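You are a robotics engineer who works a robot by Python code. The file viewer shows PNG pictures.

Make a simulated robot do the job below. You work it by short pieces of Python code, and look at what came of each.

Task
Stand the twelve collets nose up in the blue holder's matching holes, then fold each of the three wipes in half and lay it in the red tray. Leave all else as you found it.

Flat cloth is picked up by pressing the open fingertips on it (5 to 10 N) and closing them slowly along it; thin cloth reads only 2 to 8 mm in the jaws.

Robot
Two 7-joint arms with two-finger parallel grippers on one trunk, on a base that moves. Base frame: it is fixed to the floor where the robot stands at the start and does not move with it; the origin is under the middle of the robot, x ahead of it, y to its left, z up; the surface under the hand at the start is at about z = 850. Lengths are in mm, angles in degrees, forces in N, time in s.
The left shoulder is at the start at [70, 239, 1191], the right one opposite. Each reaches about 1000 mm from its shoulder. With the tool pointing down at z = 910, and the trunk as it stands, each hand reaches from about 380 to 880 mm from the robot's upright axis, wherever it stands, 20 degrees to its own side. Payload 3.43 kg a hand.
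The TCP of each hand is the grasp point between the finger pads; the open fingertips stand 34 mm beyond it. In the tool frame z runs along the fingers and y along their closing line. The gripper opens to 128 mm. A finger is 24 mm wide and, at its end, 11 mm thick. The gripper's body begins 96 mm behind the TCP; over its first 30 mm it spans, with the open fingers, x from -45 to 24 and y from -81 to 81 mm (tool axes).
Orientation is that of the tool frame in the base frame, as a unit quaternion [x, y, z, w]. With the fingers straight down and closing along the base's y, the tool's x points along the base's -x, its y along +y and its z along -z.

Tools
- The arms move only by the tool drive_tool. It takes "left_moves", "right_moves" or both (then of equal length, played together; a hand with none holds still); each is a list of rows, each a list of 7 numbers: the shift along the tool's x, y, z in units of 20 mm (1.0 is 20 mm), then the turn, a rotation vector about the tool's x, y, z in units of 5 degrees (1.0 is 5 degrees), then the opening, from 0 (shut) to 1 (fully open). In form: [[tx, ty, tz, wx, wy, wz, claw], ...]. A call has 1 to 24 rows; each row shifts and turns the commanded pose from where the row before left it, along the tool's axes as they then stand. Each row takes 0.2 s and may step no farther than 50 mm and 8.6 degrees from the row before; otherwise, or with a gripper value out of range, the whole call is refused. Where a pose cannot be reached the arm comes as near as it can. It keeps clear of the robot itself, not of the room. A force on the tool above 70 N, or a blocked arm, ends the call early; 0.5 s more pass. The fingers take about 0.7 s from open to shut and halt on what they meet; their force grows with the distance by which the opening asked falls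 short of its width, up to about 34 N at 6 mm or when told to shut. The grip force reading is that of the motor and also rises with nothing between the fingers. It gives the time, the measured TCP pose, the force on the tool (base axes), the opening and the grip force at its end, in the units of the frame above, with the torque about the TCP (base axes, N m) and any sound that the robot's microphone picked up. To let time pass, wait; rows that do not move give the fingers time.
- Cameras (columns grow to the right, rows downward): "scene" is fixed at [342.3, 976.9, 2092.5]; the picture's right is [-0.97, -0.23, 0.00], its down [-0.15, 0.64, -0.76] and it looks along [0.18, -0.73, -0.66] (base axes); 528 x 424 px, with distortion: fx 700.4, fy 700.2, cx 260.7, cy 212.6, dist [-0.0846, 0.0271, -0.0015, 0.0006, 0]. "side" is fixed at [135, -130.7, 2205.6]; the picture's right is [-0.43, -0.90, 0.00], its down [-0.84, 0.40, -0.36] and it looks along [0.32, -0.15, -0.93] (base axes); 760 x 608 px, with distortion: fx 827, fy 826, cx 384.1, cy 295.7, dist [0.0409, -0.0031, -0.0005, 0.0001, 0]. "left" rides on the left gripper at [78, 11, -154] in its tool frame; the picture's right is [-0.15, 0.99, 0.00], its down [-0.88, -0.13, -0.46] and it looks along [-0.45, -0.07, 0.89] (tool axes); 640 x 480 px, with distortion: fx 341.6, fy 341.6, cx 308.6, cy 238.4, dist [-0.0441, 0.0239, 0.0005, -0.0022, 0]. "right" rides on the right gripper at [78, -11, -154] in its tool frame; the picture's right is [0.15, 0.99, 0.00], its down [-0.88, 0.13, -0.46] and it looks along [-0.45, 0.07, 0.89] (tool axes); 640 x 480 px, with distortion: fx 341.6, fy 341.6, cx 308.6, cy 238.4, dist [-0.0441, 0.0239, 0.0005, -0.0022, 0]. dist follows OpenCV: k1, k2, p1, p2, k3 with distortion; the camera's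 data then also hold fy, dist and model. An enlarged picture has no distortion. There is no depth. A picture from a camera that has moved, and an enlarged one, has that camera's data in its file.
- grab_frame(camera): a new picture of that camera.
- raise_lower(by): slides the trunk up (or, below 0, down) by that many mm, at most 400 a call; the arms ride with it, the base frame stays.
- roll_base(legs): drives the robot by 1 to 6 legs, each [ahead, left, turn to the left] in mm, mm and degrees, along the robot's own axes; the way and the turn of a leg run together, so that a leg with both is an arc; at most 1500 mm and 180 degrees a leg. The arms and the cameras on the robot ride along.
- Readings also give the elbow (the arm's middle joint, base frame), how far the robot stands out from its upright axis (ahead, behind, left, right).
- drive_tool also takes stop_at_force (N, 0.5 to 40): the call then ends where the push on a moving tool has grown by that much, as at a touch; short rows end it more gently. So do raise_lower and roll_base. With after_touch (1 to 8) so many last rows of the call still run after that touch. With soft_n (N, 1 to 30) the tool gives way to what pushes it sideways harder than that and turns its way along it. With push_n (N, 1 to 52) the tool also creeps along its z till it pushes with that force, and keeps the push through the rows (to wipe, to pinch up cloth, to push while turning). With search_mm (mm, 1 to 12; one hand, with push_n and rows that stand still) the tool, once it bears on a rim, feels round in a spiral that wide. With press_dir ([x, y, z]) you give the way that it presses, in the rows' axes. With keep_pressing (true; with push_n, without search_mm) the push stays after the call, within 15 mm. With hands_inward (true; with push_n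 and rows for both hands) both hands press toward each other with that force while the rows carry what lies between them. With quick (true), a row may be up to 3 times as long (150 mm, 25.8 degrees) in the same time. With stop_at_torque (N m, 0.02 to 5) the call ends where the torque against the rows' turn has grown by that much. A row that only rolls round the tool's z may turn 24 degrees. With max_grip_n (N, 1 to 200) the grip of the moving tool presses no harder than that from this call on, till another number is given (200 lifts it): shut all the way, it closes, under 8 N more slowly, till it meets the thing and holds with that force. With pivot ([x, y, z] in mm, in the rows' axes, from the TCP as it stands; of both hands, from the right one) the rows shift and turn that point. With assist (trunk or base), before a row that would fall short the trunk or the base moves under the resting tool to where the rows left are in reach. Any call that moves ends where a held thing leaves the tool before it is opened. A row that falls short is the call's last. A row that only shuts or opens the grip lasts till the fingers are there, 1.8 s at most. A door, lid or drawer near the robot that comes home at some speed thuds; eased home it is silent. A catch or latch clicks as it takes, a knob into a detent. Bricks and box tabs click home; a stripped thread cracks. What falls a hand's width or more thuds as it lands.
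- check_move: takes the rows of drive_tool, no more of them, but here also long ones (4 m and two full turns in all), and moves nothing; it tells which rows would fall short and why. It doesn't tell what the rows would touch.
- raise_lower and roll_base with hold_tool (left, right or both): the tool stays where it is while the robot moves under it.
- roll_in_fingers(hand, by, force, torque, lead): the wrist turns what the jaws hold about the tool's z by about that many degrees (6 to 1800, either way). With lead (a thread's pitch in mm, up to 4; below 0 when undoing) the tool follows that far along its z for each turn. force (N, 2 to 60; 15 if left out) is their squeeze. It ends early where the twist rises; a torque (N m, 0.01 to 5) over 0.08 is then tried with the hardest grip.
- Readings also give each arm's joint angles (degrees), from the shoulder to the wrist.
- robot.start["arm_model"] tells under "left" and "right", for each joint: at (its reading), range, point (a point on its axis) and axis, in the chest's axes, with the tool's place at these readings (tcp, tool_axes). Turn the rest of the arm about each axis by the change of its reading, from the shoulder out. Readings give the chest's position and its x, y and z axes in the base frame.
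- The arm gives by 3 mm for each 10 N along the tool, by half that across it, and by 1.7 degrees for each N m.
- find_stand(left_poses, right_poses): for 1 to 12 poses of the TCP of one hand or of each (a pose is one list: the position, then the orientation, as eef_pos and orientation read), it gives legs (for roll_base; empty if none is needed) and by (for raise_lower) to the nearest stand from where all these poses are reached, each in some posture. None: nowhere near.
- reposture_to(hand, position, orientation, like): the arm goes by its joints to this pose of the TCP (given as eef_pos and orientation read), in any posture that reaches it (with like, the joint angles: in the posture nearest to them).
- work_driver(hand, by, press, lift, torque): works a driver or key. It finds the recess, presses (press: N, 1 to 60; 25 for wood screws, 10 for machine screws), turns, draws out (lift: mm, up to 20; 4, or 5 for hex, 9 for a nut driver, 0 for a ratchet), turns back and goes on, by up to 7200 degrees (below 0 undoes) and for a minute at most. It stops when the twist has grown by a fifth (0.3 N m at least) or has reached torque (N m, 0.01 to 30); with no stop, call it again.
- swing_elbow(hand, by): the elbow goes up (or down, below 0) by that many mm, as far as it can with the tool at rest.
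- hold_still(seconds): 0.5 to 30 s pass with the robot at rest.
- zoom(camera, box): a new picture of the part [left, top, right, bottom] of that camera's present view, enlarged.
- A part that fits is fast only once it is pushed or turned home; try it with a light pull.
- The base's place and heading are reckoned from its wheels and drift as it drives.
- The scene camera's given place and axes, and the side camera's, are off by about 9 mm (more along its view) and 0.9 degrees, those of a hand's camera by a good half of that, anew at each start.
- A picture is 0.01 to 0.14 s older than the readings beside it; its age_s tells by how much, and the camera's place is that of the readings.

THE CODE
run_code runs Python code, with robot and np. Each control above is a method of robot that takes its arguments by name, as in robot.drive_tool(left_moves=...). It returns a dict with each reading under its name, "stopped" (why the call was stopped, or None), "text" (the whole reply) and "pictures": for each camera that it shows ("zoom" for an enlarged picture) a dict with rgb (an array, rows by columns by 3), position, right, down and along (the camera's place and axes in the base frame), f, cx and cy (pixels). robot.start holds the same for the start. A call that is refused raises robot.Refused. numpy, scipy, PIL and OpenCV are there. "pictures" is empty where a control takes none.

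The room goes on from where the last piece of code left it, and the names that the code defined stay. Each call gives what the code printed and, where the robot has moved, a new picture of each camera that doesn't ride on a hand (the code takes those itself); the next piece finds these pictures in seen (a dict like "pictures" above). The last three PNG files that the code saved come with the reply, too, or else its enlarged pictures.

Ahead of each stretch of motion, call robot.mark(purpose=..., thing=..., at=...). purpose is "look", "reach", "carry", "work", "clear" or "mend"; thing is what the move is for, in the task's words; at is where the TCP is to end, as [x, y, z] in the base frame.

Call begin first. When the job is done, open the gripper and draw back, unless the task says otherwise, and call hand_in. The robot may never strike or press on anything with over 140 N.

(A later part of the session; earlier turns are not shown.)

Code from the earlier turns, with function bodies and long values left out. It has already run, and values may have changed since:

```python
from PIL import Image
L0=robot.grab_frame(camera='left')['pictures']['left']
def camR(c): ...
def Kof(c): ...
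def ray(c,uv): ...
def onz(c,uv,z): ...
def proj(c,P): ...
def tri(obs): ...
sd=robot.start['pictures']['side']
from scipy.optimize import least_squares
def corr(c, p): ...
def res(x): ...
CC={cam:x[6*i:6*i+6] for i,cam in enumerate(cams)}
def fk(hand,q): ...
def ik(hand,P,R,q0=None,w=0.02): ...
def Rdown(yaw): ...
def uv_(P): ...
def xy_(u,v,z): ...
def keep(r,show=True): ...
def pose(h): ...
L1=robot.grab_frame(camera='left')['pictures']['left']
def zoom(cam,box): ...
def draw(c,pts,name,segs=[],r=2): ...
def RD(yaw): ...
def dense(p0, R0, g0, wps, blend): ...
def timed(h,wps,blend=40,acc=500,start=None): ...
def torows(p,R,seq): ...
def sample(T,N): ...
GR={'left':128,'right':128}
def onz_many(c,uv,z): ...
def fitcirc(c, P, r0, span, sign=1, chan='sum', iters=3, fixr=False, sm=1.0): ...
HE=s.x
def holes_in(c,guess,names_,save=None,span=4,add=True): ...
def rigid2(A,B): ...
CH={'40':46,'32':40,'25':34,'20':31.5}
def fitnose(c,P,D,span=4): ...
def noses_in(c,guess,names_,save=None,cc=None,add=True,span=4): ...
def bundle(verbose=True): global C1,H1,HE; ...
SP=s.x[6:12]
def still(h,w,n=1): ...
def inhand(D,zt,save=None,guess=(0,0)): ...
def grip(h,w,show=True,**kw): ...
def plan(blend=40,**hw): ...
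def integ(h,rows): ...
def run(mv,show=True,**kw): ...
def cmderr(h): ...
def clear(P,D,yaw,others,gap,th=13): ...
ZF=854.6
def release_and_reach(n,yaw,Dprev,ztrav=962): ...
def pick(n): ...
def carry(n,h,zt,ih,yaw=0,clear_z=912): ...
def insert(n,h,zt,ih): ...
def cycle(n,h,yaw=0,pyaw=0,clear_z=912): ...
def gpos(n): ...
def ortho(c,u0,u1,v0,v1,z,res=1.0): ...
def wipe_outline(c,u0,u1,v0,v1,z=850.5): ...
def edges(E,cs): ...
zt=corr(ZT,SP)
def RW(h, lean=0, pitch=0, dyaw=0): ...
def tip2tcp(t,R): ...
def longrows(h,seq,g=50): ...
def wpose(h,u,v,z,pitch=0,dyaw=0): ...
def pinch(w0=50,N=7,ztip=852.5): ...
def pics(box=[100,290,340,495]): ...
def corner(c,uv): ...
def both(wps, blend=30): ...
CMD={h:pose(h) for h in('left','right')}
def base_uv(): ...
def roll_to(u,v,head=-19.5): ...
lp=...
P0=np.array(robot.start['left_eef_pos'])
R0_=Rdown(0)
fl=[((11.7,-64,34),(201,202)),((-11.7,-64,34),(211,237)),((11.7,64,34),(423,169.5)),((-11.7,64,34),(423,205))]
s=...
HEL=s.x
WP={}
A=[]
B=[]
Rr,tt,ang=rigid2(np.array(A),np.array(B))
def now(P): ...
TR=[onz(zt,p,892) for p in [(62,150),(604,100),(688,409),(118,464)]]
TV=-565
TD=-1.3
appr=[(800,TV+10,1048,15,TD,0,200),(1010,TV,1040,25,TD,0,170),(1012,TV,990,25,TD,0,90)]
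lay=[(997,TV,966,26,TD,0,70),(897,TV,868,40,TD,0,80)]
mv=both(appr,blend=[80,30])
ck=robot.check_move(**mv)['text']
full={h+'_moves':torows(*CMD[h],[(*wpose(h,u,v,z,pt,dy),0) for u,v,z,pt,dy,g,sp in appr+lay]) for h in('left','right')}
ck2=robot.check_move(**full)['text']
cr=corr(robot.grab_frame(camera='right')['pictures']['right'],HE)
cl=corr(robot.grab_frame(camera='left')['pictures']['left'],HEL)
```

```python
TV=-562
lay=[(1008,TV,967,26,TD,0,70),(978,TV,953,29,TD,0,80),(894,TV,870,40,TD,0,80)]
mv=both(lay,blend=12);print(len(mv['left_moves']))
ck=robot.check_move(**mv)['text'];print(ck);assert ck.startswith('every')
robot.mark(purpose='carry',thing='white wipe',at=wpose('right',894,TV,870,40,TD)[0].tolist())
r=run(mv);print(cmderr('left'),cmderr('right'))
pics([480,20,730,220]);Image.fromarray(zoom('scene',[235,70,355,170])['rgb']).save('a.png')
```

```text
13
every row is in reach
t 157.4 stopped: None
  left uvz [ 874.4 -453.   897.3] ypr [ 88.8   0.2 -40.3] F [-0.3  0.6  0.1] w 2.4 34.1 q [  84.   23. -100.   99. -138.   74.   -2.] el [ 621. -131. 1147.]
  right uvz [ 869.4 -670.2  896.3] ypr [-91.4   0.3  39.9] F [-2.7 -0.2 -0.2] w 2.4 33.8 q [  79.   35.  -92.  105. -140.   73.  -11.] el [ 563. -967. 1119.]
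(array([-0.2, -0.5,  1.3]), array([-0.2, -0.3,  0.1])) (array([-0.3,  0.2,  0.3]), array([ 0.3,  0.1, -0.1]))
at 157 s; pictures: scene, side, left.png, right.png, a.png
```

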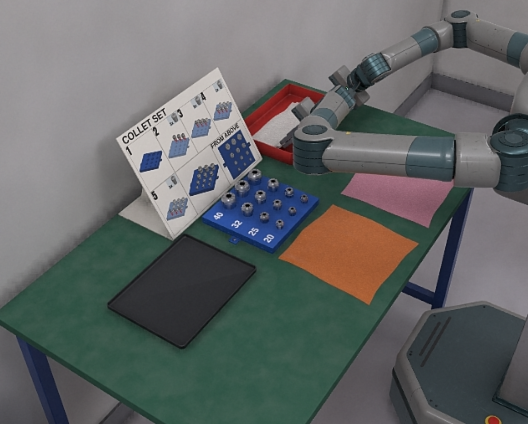

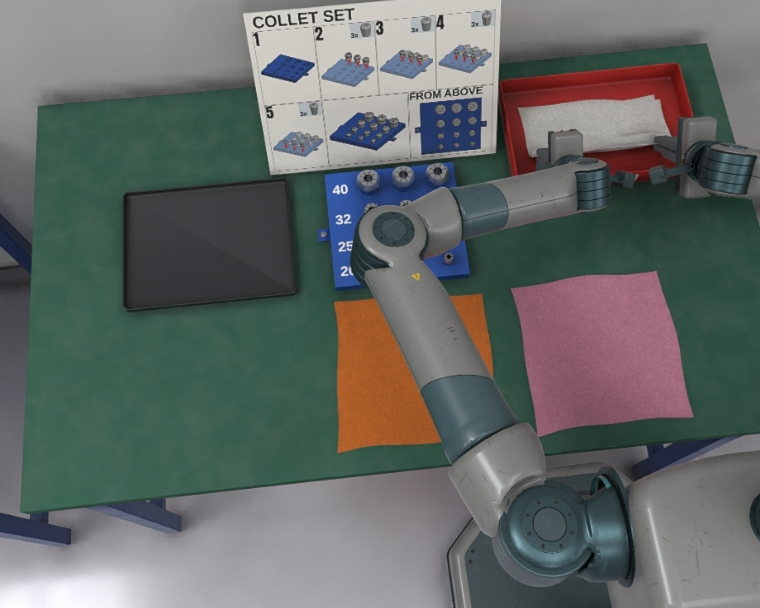

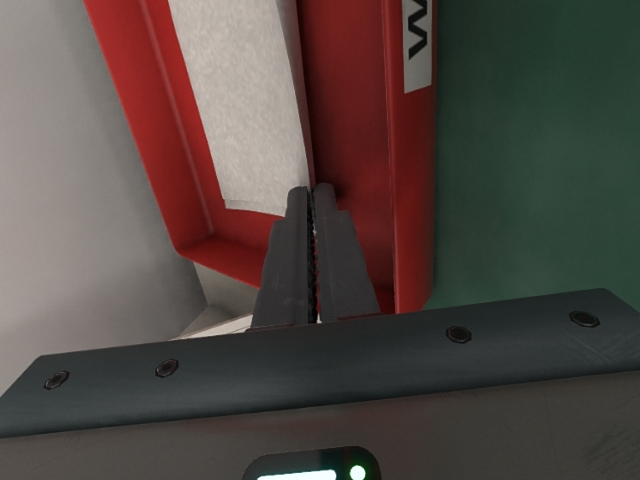

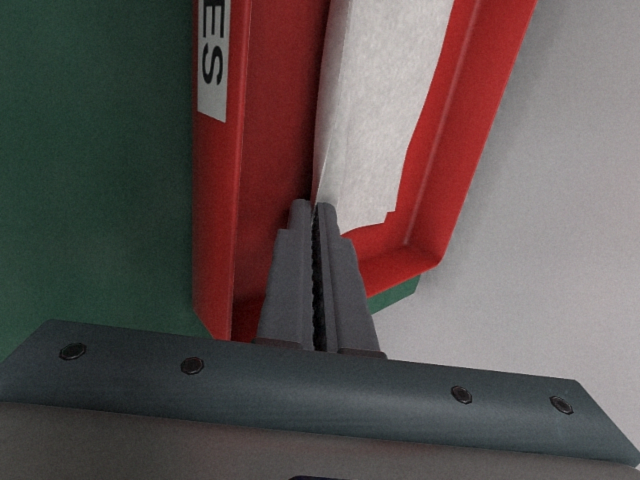

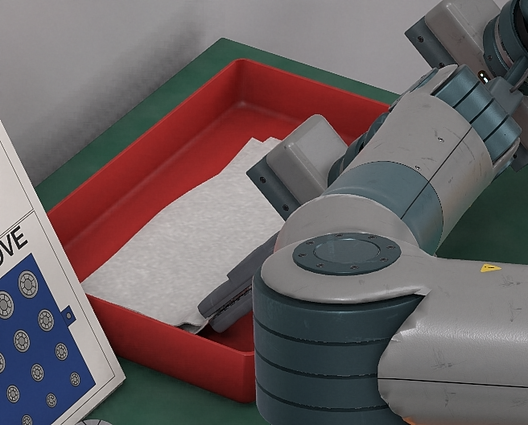

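```python
def midline(c,box):
    E,cs,im=wipe_outline(c,*box);E=np.array([uv_(now(xy_(u,v,0)))[:2] for u,v in E]);cs={k:uv_(now(xy_(*p,0)))[:2] for k,p in cs.items()}
    print(cs);edges(E,cs)
    l=(cs['FL']+cs['NL'])/2;r_=(cs['FR']+cs['NR'])/2;print('corner mids',l,r_,np.degrees(np.arctan2(r_[0]-l[0],l[1]-r_[1])));return E,cs,im
ZP=zoom('side',[495,255,715,450]);Ep,cp,imp=midline(corr(ZP,SP),(372,665,-630,-340))
ZO=zoom('side',[315,280,515,465])
Image.fromarray(imp).save('b.png')
```

```text
{'FL': array([ 650.4, -351.5]), 'FR': array([ 648.2, -610. ]), 'NL': array([ 388.5, -345.2]), 'NR': array([ 386.7, -605.2])}
 v -368 391.7307336824338 650.2586399873469 mid 520.9946868348903
 v -423 396.6408319033351 652.6741909139652 mid 524.6575114086502
 v -478 394.05666497251747 657.0896289835576 mid 525.5731469780376
 v -533 394.4723287561614 651.5056313382786 mid 522.98898004722
 v -588 388.38835932513865 647.9215208359739 mid 518.1549400805562
 at u 518.4472211225827 -614.0980649485927 -351.0704125719873
corner mids [ 519.4 -348.3] [ 517.4 -607.6] -0.4429259574758758
at 157 s; pictures: b.png
```

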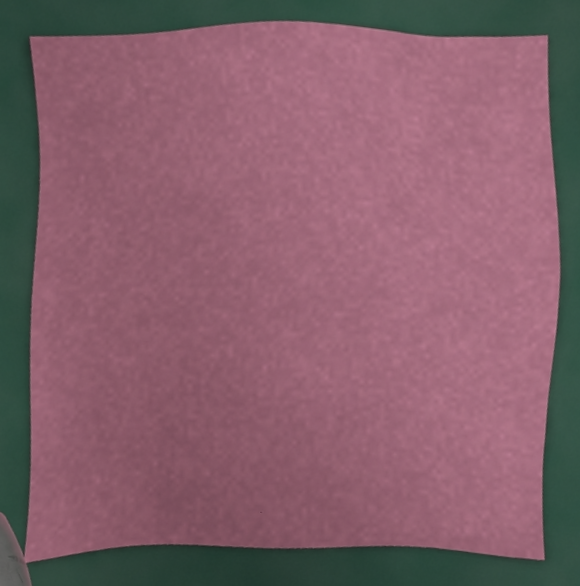

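```python
def leave(u0,z0,pt=40):
    a=np.radians(pt);return [(u0-28*np.sin(a),TV,z0+28*np.cos(a),pt,TD,14,60),(u0-62,TV,z0+80,pt-5,TD,14,140)]
PW=dict(u=518,v=-482.5,dyaw=-0.5)
GR['left']=GR['right']=14
mv=both(leave(894,870)+[(PW['u']+15,PW['v']-3,925,2,PW['dyaw'],50,220),(PW['u'],PW['v'],864,0,PW['dyaw'],50,110)],blend=[10,35,45])
ck=robot.check_move(**mv)['text'];print(len(mv['left_moves']),ck);assert ck.startswith('every')
robot.mark(purpose='clear',thing='white wipe',at=wpose('right',832,TV,950,35,TD)[0].tolist())
r=run({h+'_moves':still(h,14) for h in('left','right')},show=False);print(r['stopped'])
robot.mark(purpose='reach',thing='pink wipe',at=wpose('right',PW['u'],PW['v'],852,0,PW['dyaw'])[0].tolist())
r=run(mv);print(cmderr('left'),cmderr('right'))
pics([480,40,730,220])
```

```text
16 every row is in reach
None
t 162.5 stopped: None
  left uvz [ 519.6 -374.8  896.5] ypr [89.5  0.3 -0.4] F [0.4 0.3 0.7] w 50.4 0.1 q [  84.   36.  -96.  141. -101.   88.   17.] el [ 581.  -43. 1151.]
  right uvz [ 517.3 -590.9  897.4] ypr [-90.6  -0.1   0.1] F [-0.5  0.2  0.1] w 50.0 0.1 q [  79.   28.  -90.  138. -100.   94.   19.] el [ 589. -920. 1118.]
(array([ 0.7, -1.3, -1.5]), array([-0.3, -0.4,  0. ])) (array([ 0.2,  0.6, -0.6]), array([-0.1, -0.1, -0.1]))
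at 163 s; pictures: scene, side, left.png, right.png, a.png
```

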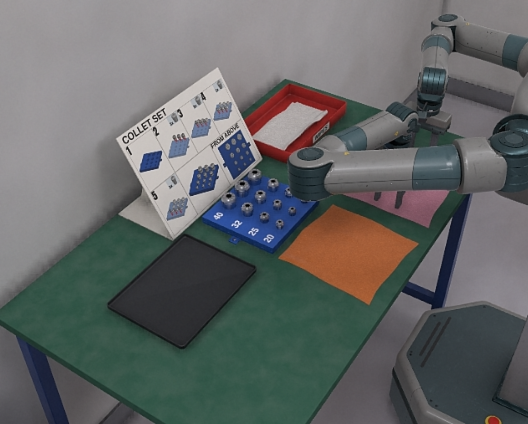

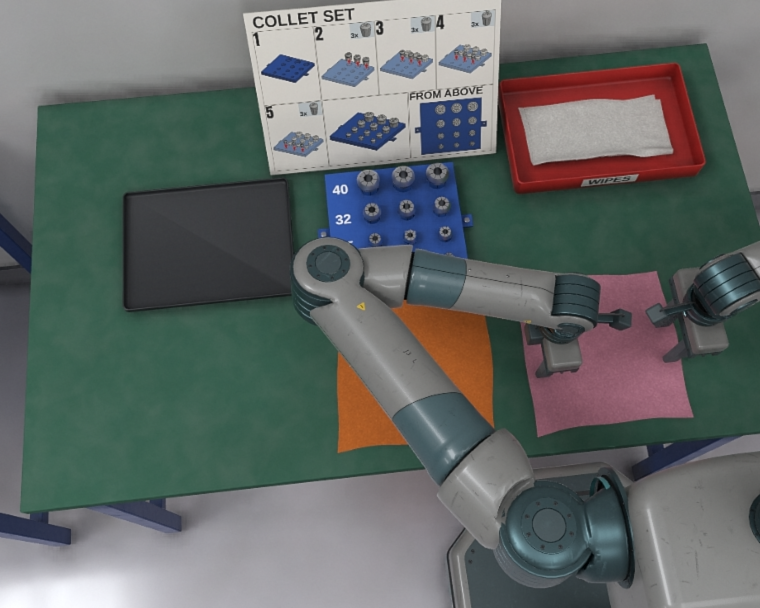

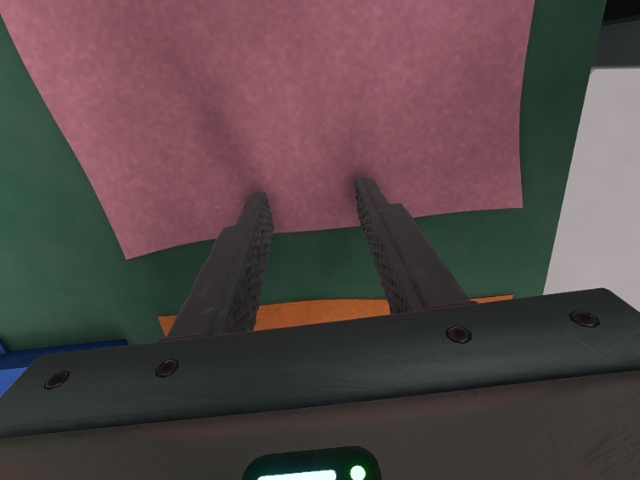

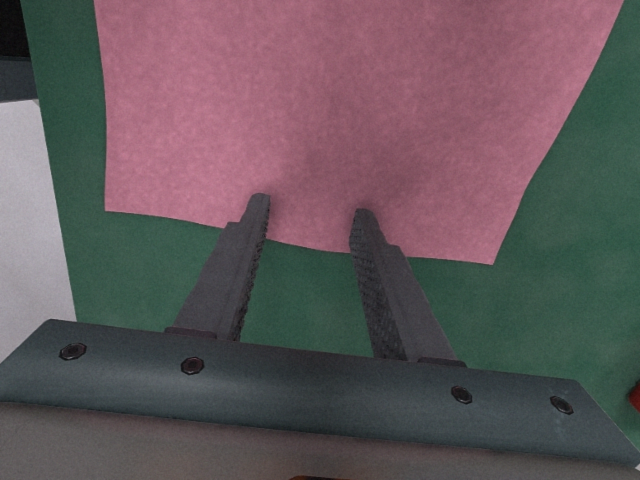

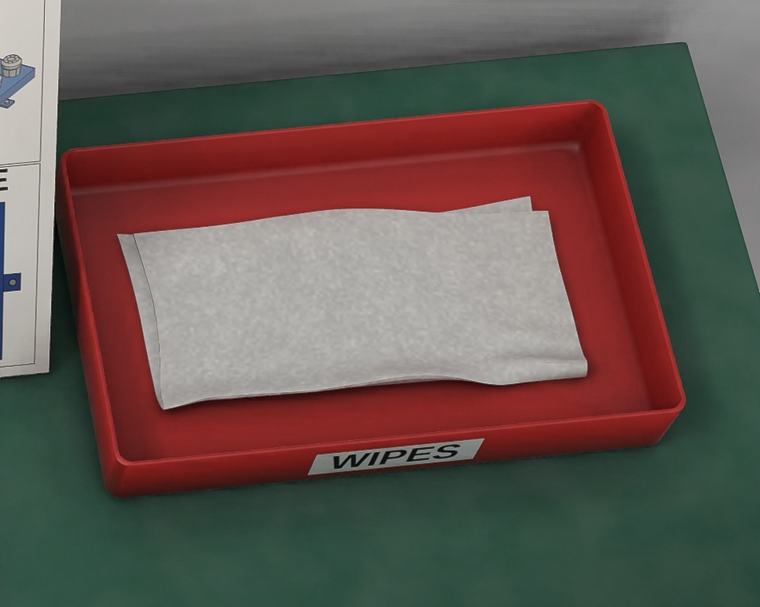

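```python
Ztw=zoom('side',[480,40,730,220])
im,us,vs=ortho(corr(Ztw,SP),810,1060,-750,-380,856,0.5);Image.fromarray(im).save('b.png')
cr=corr(robot.grab_frame(camera='right')['pictures']['right'],HE);cl=corr(robot.grab_frame(camera='left')['pictures']['left'],HEL)
print([uv_(onz(cr,corner(cr,p),851)) for p in[(105,210),(494,264)]],[uv_(onz(cl,corner(cl,p),851)) for p in[(127,259),(522,207)]])
def pinch(w0=50,N=7,ztip=852.5,du={'left':0,'right':0}):
    mv=plan(**{h:[(CMD[h][0]+xy_(du[h],0,ztip+34-pose(h)[0][2]),None,None,40)] for h in('left','right')})
    r=run(mv,show=False,stop_at_force=5);print('down',r['stopped'],[ (uv_(pose(h)[0]),r[h+'_wrist_force']) for h in('left','right')])
    rows=[[0,0,0,0,0,0,float(w)/128] for w in [w0,w0,w0,0,0,0]]
    return run({'left_moves':rows,'right_moves':rows},push_n=N,max_grip_n=30)
r=pinch();print(r.get('left_mean force'),r.get('right_mean force'))
pics([495,255,735,450])
```

```text
[array([ 386.6, -608.4,  851. ]), array([ 645.8, -611.2,  851. ])] [array([ 651.4, -349.8,  851. ]), array([ 389.9, -346.3,  851. ])]
down None [(array([ 519.3, -374.7,  887.4]), [0.7, 0.4, 0.3]), (array([ 517.1, -590.7,  887.1]), [-0.4, 0.2, 0.2])]
t 166.1 stopped: None
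  left uvz [ 517.7 -375.4  885.9] ypr [89.5  0.1  0.2] F [-3.8  0.4  6.1] w 2.4 30.7 q [  83.   36.  -96.  141. -102.   88.   16.] el [ 580.  -43. 1142.]
  right uvz [ 516.4 -591.   885.1] ypr [-90.8   0.3   0.1] F [-2.1  0.6  5.7] w 2.4 34.3 q [  78.   29.  -90.  138. -102.   93.   18.] el [ 585. -922. 1108.]
[-1.37, 0.83, 6.49] [-1.75, 0.57, 6.27]
at 166 s; pictures: scene, side, left.png, right.png, a.png
```

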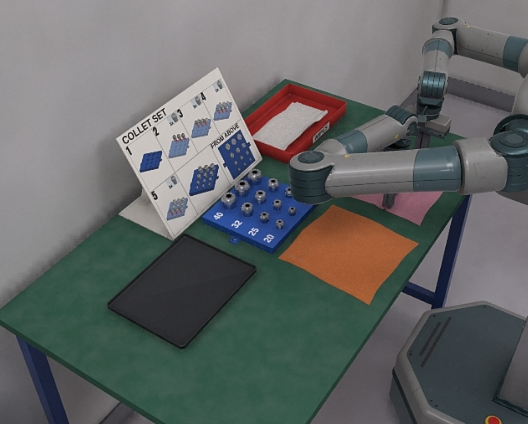

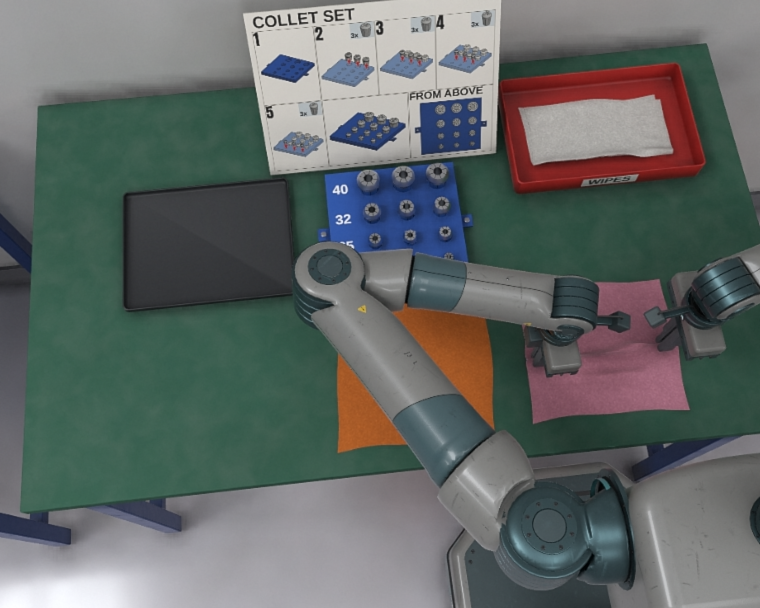

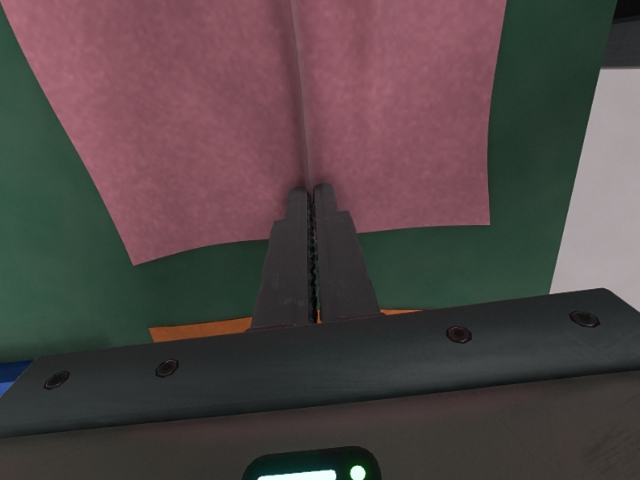

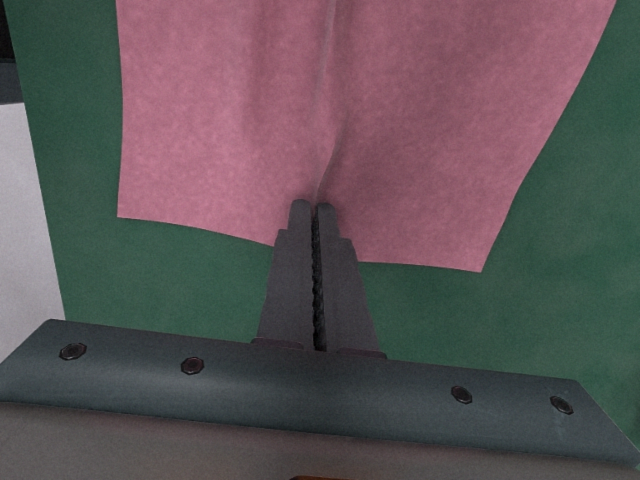

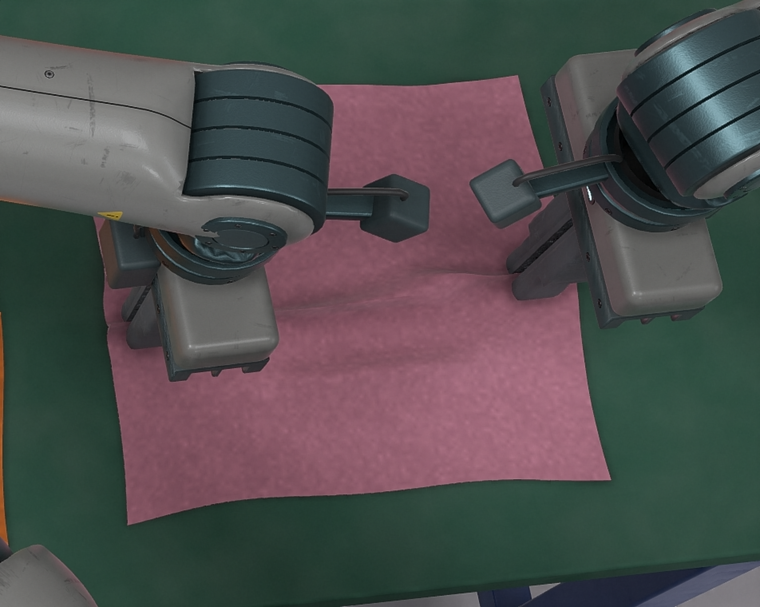

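```python
cr=corr(robot.grab_frame(camera='right')['pictures']['right'],HE);cl=corr(robot.grab_frame(camera='left')['pictures']['left'],HEL)
qr=[uv_(onz(cr,corner(cr,p),851)) for p in[(118,216),(481,271)]];ql=[uv_(onz(cl,corner(cl,p),851)) for p in[(489,224),(134,264)]]
print(qr,ql)
dr=(qr[0][0]+qr[1][0]-2*uv_(pose('right')[0])[0]);dl=(ql[0][0]+ql[1][0]-2*uv_(pose('left')[0])[0]);print('far minus near half',dr,dl)
Image.fromarray(im).save('b.png')
```

```text
[array([ 399.4, -605. ,  851. ]), array([ 630.1, -611.7,  851. ])] [array([ 412.5, -343.1,  851. ]), array([ 637.9, -350.9,  851. ])]
far minus near half -3.2088726025735923 14.934784741132034
at 166 s; pictures: b.png
```

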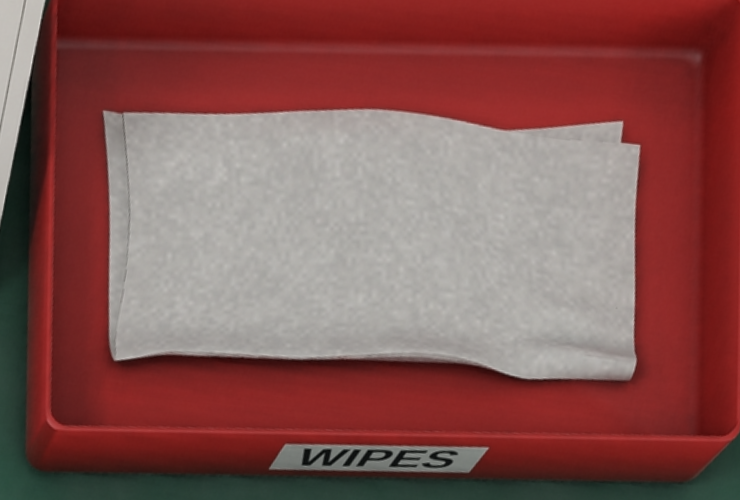

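```python
CMD={h:(pose(h)[0]-[0,0,1.5],pose(h)[1]) for h in('left','right')}
pv=PW['v']
appr=[(524,pv,915,0,-.5,0,110),(590,pv-5,1042,3,-.5,0,140),(800,TV+15,1050,15,TD,0,200),(1010,TV,1042,25,TD,0,170),(1013,TV,995,25,TD,0,90)]
mv=both(appr,blend=[35,50,80,30]);print(len(mv['left_moves']))
full={h+'_moves':torows(*CMD[h],[(*wpose(h,u,v,z,pt,dy),0) for u,v,z,pt,dy,g,sp in appr]) for h in('left','right')}
ck2=robot.check_move(**full)['text'];print(ck2);assert ck2.startswith('every')
robot.mark(purpose='carry',thing='pink wipe',at=wpose('right',900,TV,876,40,TD)[0].tolist())
r=run(mv);print(cmderr('left'),cmderr('right'))
Image.fromarray(zoom('scene',[225,75,313,150])['rgb']).save('a.png');Image.fromarray(zoom('side',[540,20,700,140])['rgb']).save('b.png')
Image.fromarray(robot.grab_frame(camera='left')['pictures']['left']['rgb']).save('left.png')
```

```text
23
every row is in reach
t 171.2 stopped: None
  left uvz [1002.1 -450.5 1029.9] ypr [ 88.8   0.1 -25.4] F [-1.2 -0.9  0.4] w 2.4 29.5 q [  94.   10.  -89.   56. -106.   76.  -43.] el [ 640. -225. 1223.]
  right uvz [ 997.7 -668.2 1025.3] ypr [-90.7   0.1  24.9] F [-1.5  1.8  0.2] w 2.4 33.8 q [  92.   20.  -85.   62. -108.   77.  -47.] el [ 617. -861. 1209.]
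(array([0.9, 2.2, 4.1]), array([-0.2, -0.4,  0.1])) (array([ 1.6,  2.4, -0.5]), array([0.1, 0.1, 0.6]))
at 172 s; pictures: scene, side, a.png, b.png, left.png
```

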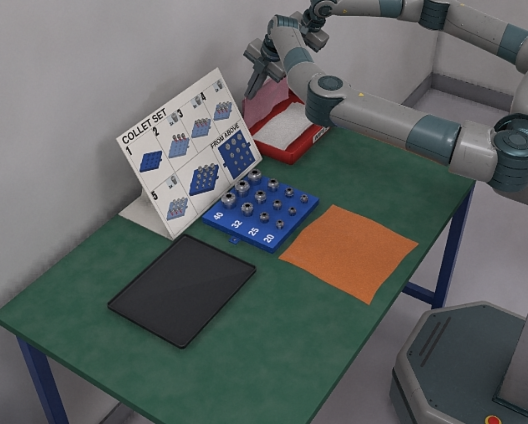

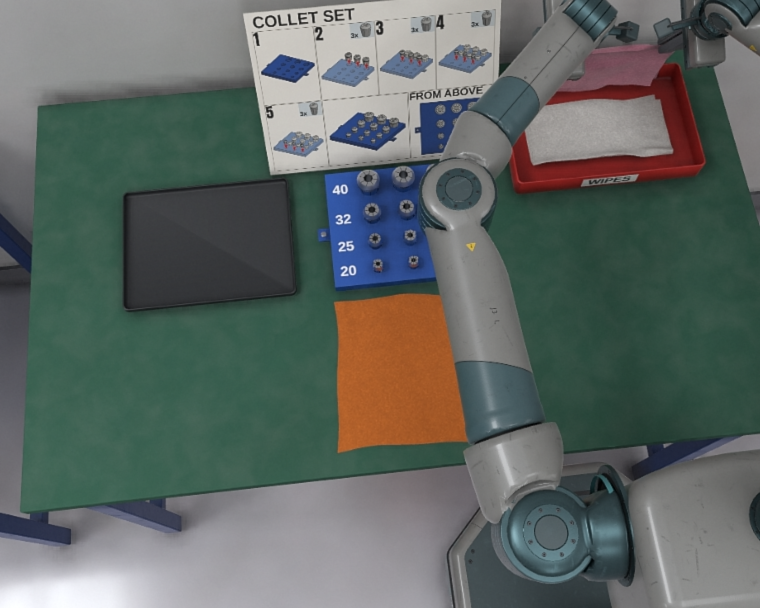

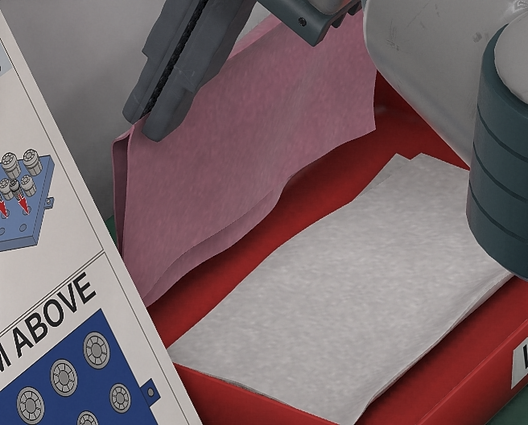

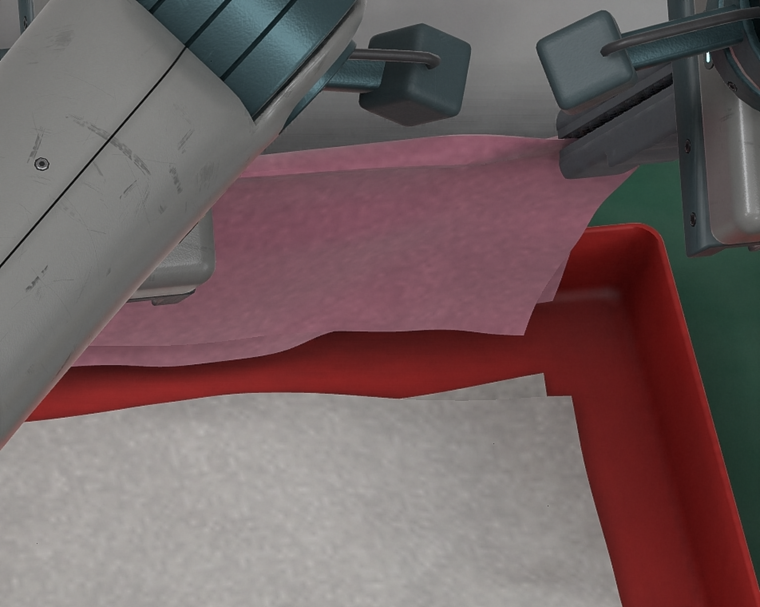

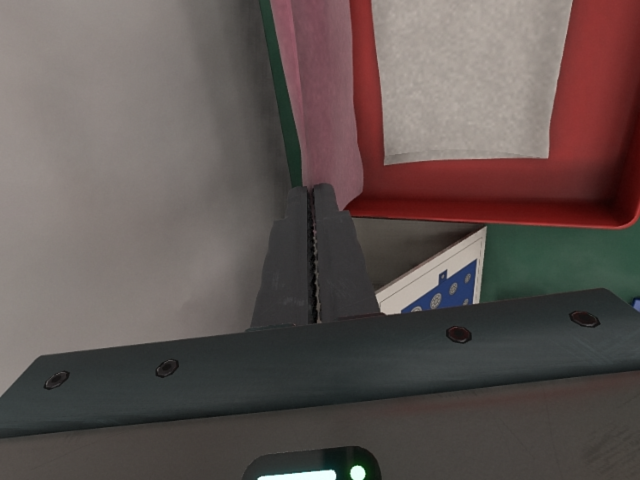

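```python
CMD={h:pose(h) for h in('left','right')}
lay=[(1012,TV,968,26,TD,0,70),(983,TV,956,29,TD,0,80),(897,TV,876,40,TD,0,80)]
mv=both(lay,blend=12)
ck=robot.check_move(**mv)['text'];print(ck);assert ck.startswith('every')
r=run(mv);print(cmderr('left'),cmderr('right'))
pics([480,20,730,220])
```

```text
every row is in reach
t 178.0 stopped: None
  left uvz [ 877.1 -452.5  901.6] ypr [ 88.4   0.  -40. ] F [-0.7 -0.5  0.3] w 2.4 30.1 q [  85.   23.  -99.   99. -138.   74.   -3.] el [ 621. -131. 1150.]
  right uvz [ 872.3 -669.9  901.9] ypr [-91.3  -0.   40. ] F [-2.   1.2 -0.4] w 2.4 34.3 q [  80.   35.  -93.  104. -139.   73.  -12.] el [ 565. -966. 1127.]
(array([-0.6,  0. , -0.4]), array([-0. ,  0. , -0.3])) (array([-0.4,  0.6, -0.1]), array([-0., -0.,  0.]))
at 178 s; pictures: scene, side, left.png, right.png, a.png
```

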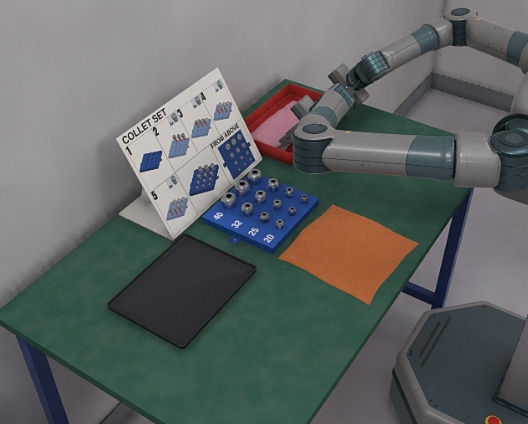

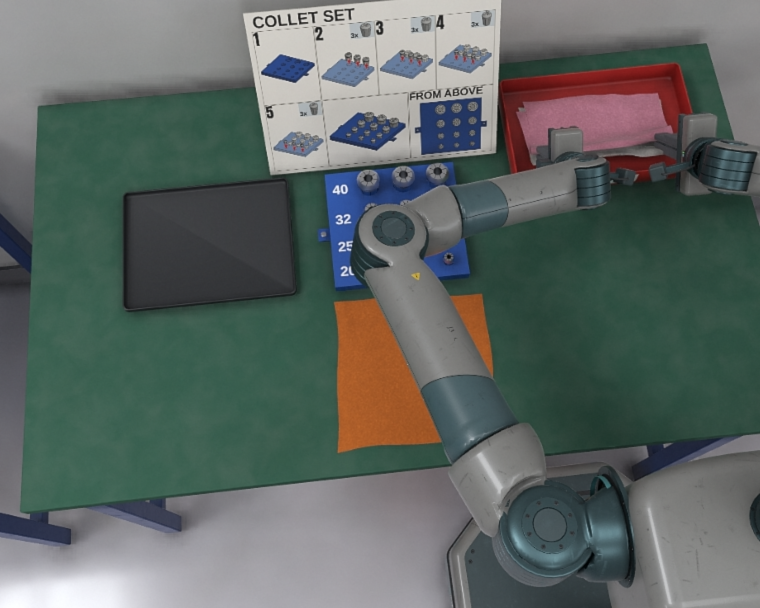

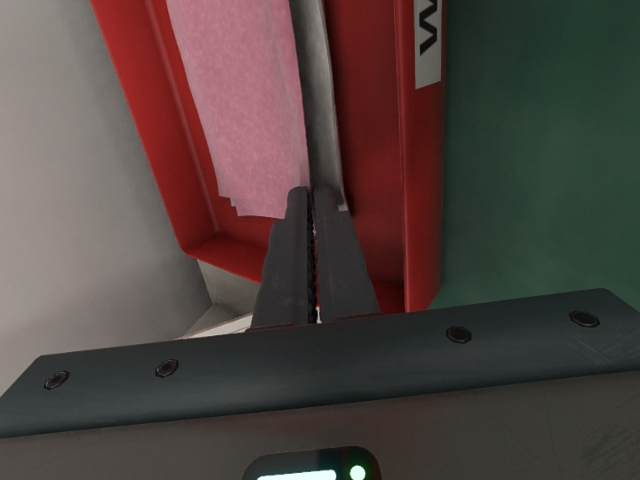

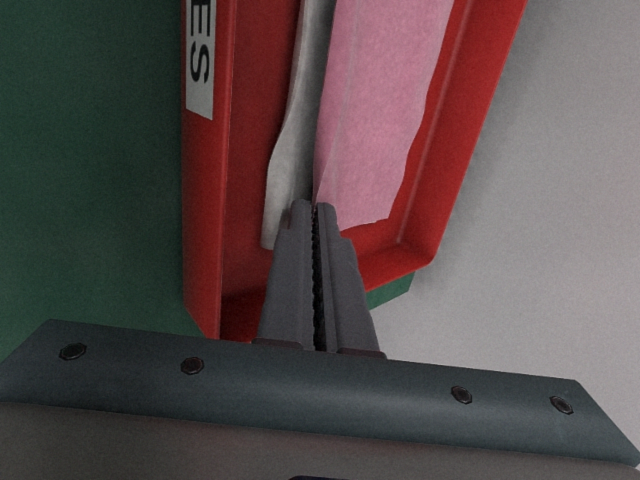

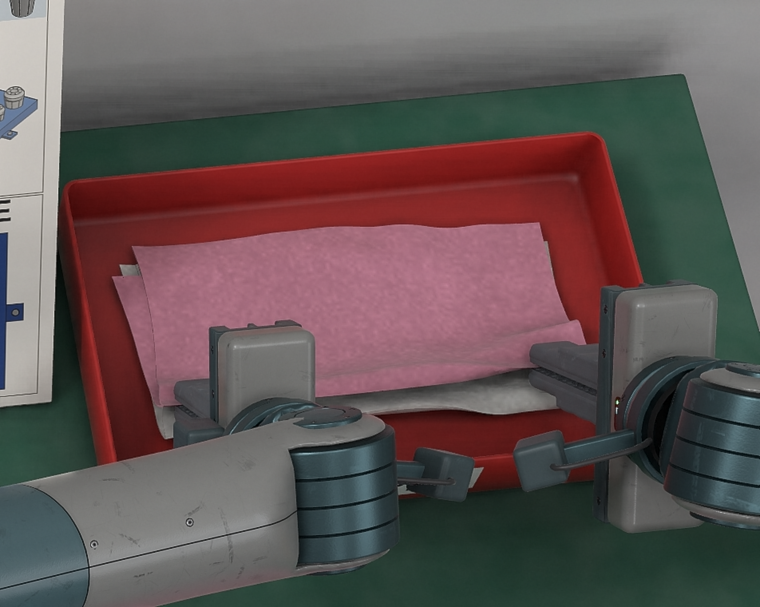

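```python
GR['left']=GR['right']=14
mv=both(leave(897,876)+[(540,-497,925,0,-3.5,50,220)],blend=[10,35])
ck=robot.check_move(**mv)['text'];print(len(mv['left_moves']),ck);assert ck.startswith('every')
robot.mark(purpose='clear',thing='pink wipe',at=wpose('right',540,-497,925,0,-3.5)[0].tolist())
r=run({h+'_moves':still(h,14) for h in('left','right')},show=False);print(r['stopped'])
r=run(mv);assert not r['stopped']
ZO=zoom('side',[315,280,515,465]);Ztp=zoom('side',[480,40,730,220])
robot.mark(purpose='reach',thing='orange wipe',at=wpose('right',521,-164,852,0,-3.8)[0].tolist())
r=roll_to(134,-166)
pics([480,40,730,220])
```

```text
13 every row is in reach
None
t 181.9 stopped: None
  left uvz [ 546.  -387.9  958.1] ypr [86.7 -0.1 -0.2] F [1.  0.  0.3] w 48.6 0.0 q [ 90.  34. -89. 137. -90.  91.  11.] el [ 590.  -54. 1193.]
  right uvz [ 533.8 -602.9  958.1] ypr [-93.8  -0.2   0. ] F [-0.3  0.4 -0.3] w 48.6 0.0 q [ 85.  30. -84. 137. -90.  96.  19.] el [ 588. -934. 1164.]
t 184.6 stopped: None
  left uvz [542.3 -60.5 958.1] ypr [86.5 -0.1 -0.2] F [ 0.4  0.2 -0.2] w 48.6 0.1 q [ 90.  34. -89. 137. -90.  91.  11.] el [ 587.  273. 1193.]
  right uvz [ 529.1 -275.3  958.3] ypr [-93.9  -0.2   0.1] F [-0.7  0.3 -0.4] w 48.6 0.0 q [ 85.  30. -84. 137. -90.  96.  20.] el [ 583. -607. 1164.]
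base (array([ 136.5, -173.1]), -20.0)
at 185 s; pictures: scene, side, left.png, right.png, a.png
```

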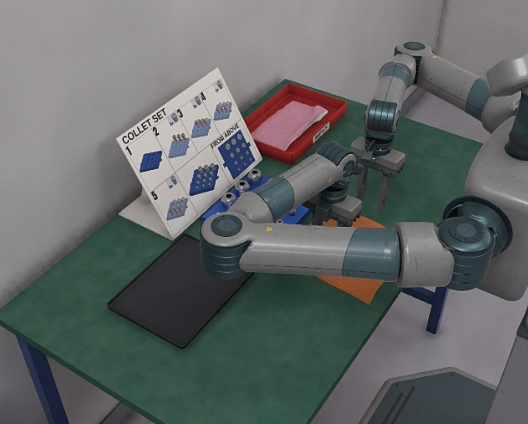

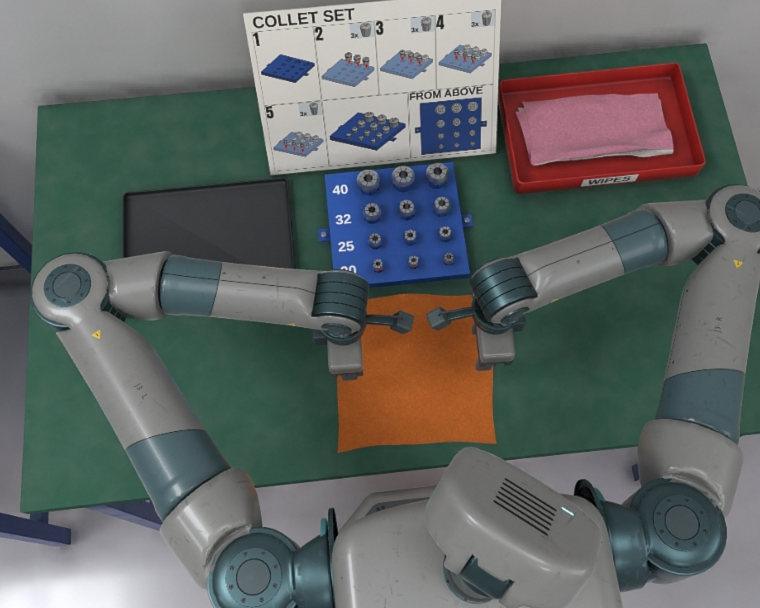

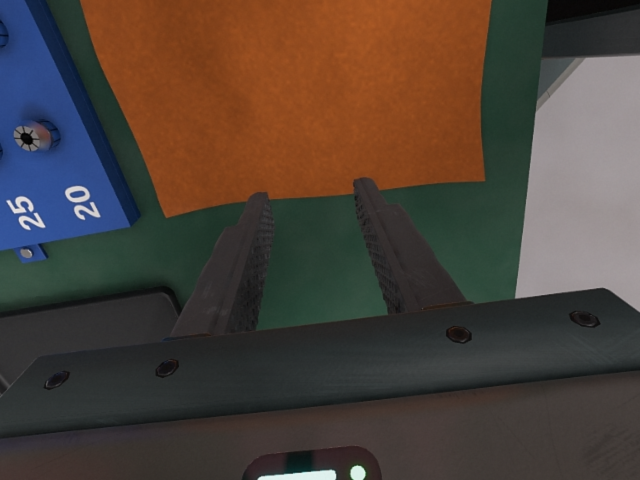

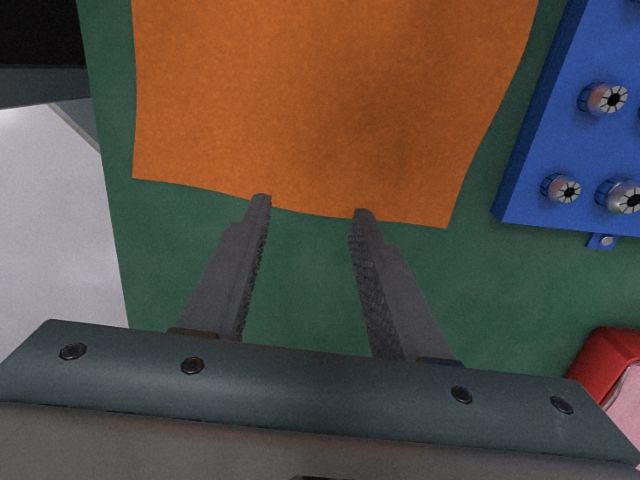

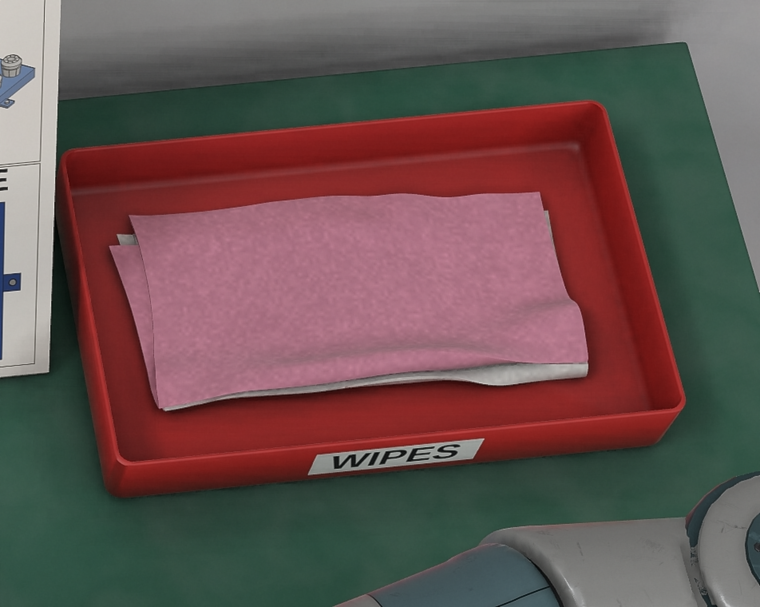

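```python
Zq=zoom('side',[505,85,565,175]);Image.fromarray(Zq['rgb']).save('a.png')
ztc=corr(Ztp,SP)
for nm,p,zz in [('top FL',(130,214),859),('bottom FL',(109,246),856),('FR',(540,192),859),('fold L',(160,408),860),('fold R',(588,362),862)]:print(nm,uv_(onz(ztc,p,zz)))
im,us,vs=ortho(ztc,810,1060,-750,-380,859,0.5);Image.fromarray(im).save('b.png')
Image.fromarray(zoom('scene',[243,85,338,160])['rgb']).save('c.png')
cr=corr(robot.grab_frame(camera='right')['pictures']['right'],HE);cl=corr(robot.grab_frame(camera='left')['pictures']['left'],HEL)
qr=[uv_(onz(cr,corner(cr,p),851)) for p in[(133,177),(447,228)]];ql=[uv_(onz(cl,corner(cl,p),851)) for p in[(485,181),(166,217)]]
print(qr,ql,(qr[0]+qr[1])/2,(ql[0]+ql[1])/2)
print(uv_(onz(cr,(569,191),886)),uv_(H1['h20c']),uv_(onz(cl,(27,138),886)),uv_(H1['h20a']))
```

```text
top FL [1015.9 -441.2  859. ]
bottom FL [ 996.7 -425.   856. ]
FR [ 999.5 -696.9  859. ]
fold L [ 878.8 -434.2  860. ]
fold R [ 876.2 -695.8  862. ]
[array([ 386.9, -282.8,  851. ]), array([ 645.7, -305.2,  851. ])] [array([409.4, -20.9, 851. ]), array([669.2, -44.3, 851. ])] [ 516.3 -294.   851. ] [539.3 -32.6 851. ]
[ 708.9 -253.9  886. ] [ 705.9 -251.8  867.3] [ 715.8 -128.1  886. ] [ 707.9 -127.8  867.3]
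at 185 s; pictures: a.png, b.png, c.png
```

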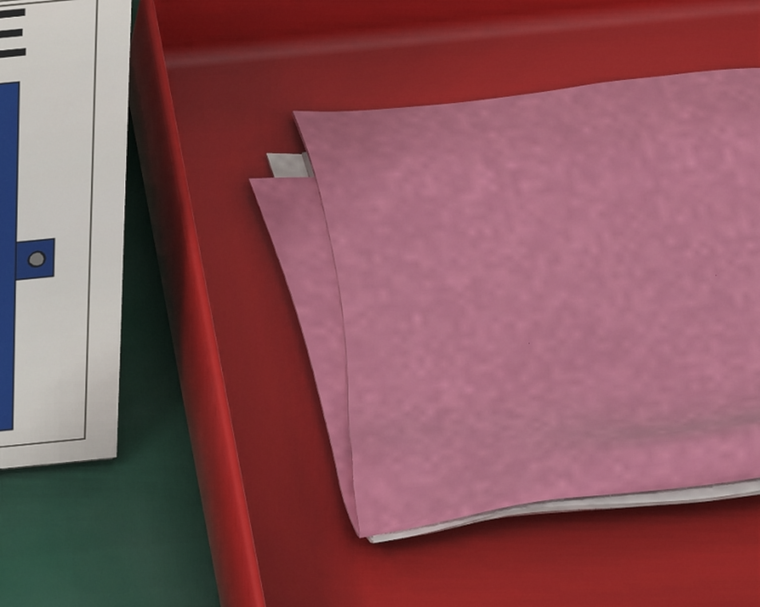

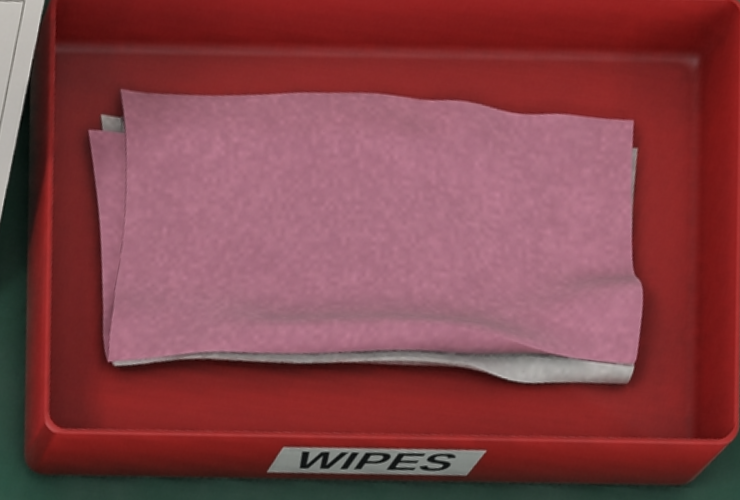

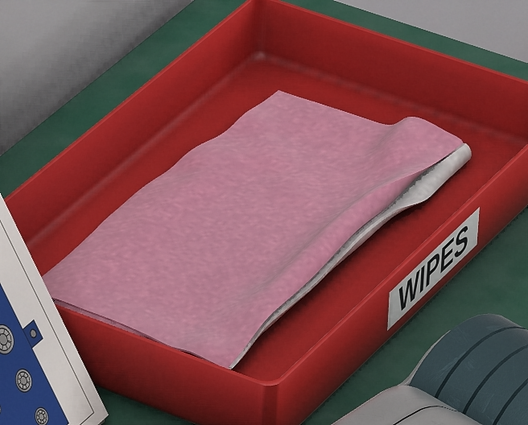

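```python
OW=dict(u=528.3,v=-165,dyaw=-5.2)
CMD={h:pose(h) for h in('left','right')}
mv=both([(OW['u'],OW['v'],875,0,OW['dyaw'],48,110),(OW['u'],OW['v'],854,0,OW['dyaw'],48,50)],blend=10)
ck=robot.check_move(**mv)['text'];print(len(mv['left_moves']),ck);assert ck.startswith('every')
robot.mark(purpose='reach',thing='orange wipe',at=wpose('right',OW['u'],OW['v'],852,0,OW['dyaw'])[0].tolist())
r=run(mv);assert not r['stopped']
rows=[[0,0,0,0,0,0,float(w)/128] for w in [48,48,48,48,0,0,0]]
r=run({'left_moves':rows,'right_moves':rows},push_n=8.5,max_grip_n=30)
pics([300,270,530,465])
```

```text
6 every row is in reach
t 186.2 stopped: None
  left uvz [538.1 -57.2 888.2] ypr [84.9 -0.1 -0.1] F [0.5 0.  0.5] w 48.6 0.1 q [  82.   35.  -94.  137. -101.   89.    8.] el [ 582.  276. 1140.]
  right uvz [ 518.1 -274.5  888.2] ypr [-95.1  -0.2   0. ] F [-0.8  0.3  0. ] w 48.6 0.0 q [  78.   30.  -90.  138. -102.   94.   21.] el [ 575. -605. 1109.]
t 189.2 stopped: None
  left uvz [538.5 -57.7 885.8] ypr [84.9 -0.1 -0.2] F [ 0.7 -0.4  8.2] w 2.4 34.2 q [  82.   34.  -94.  137. -102.   89.    8.] el [ 582.  276. 1138.]
  right uvz [ 518.9 -273.9  884.9] ypr [-95.2  -0.3  -0. ] F [-0.1 -1.1  7.8] w 2.4 31.6 q [  77.   30.  -90.  137. -102.   94.   21.] el [ 575. -605. 1107.]
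at 189 s; pictures: scene, side, left.png, right.png, a.png
```

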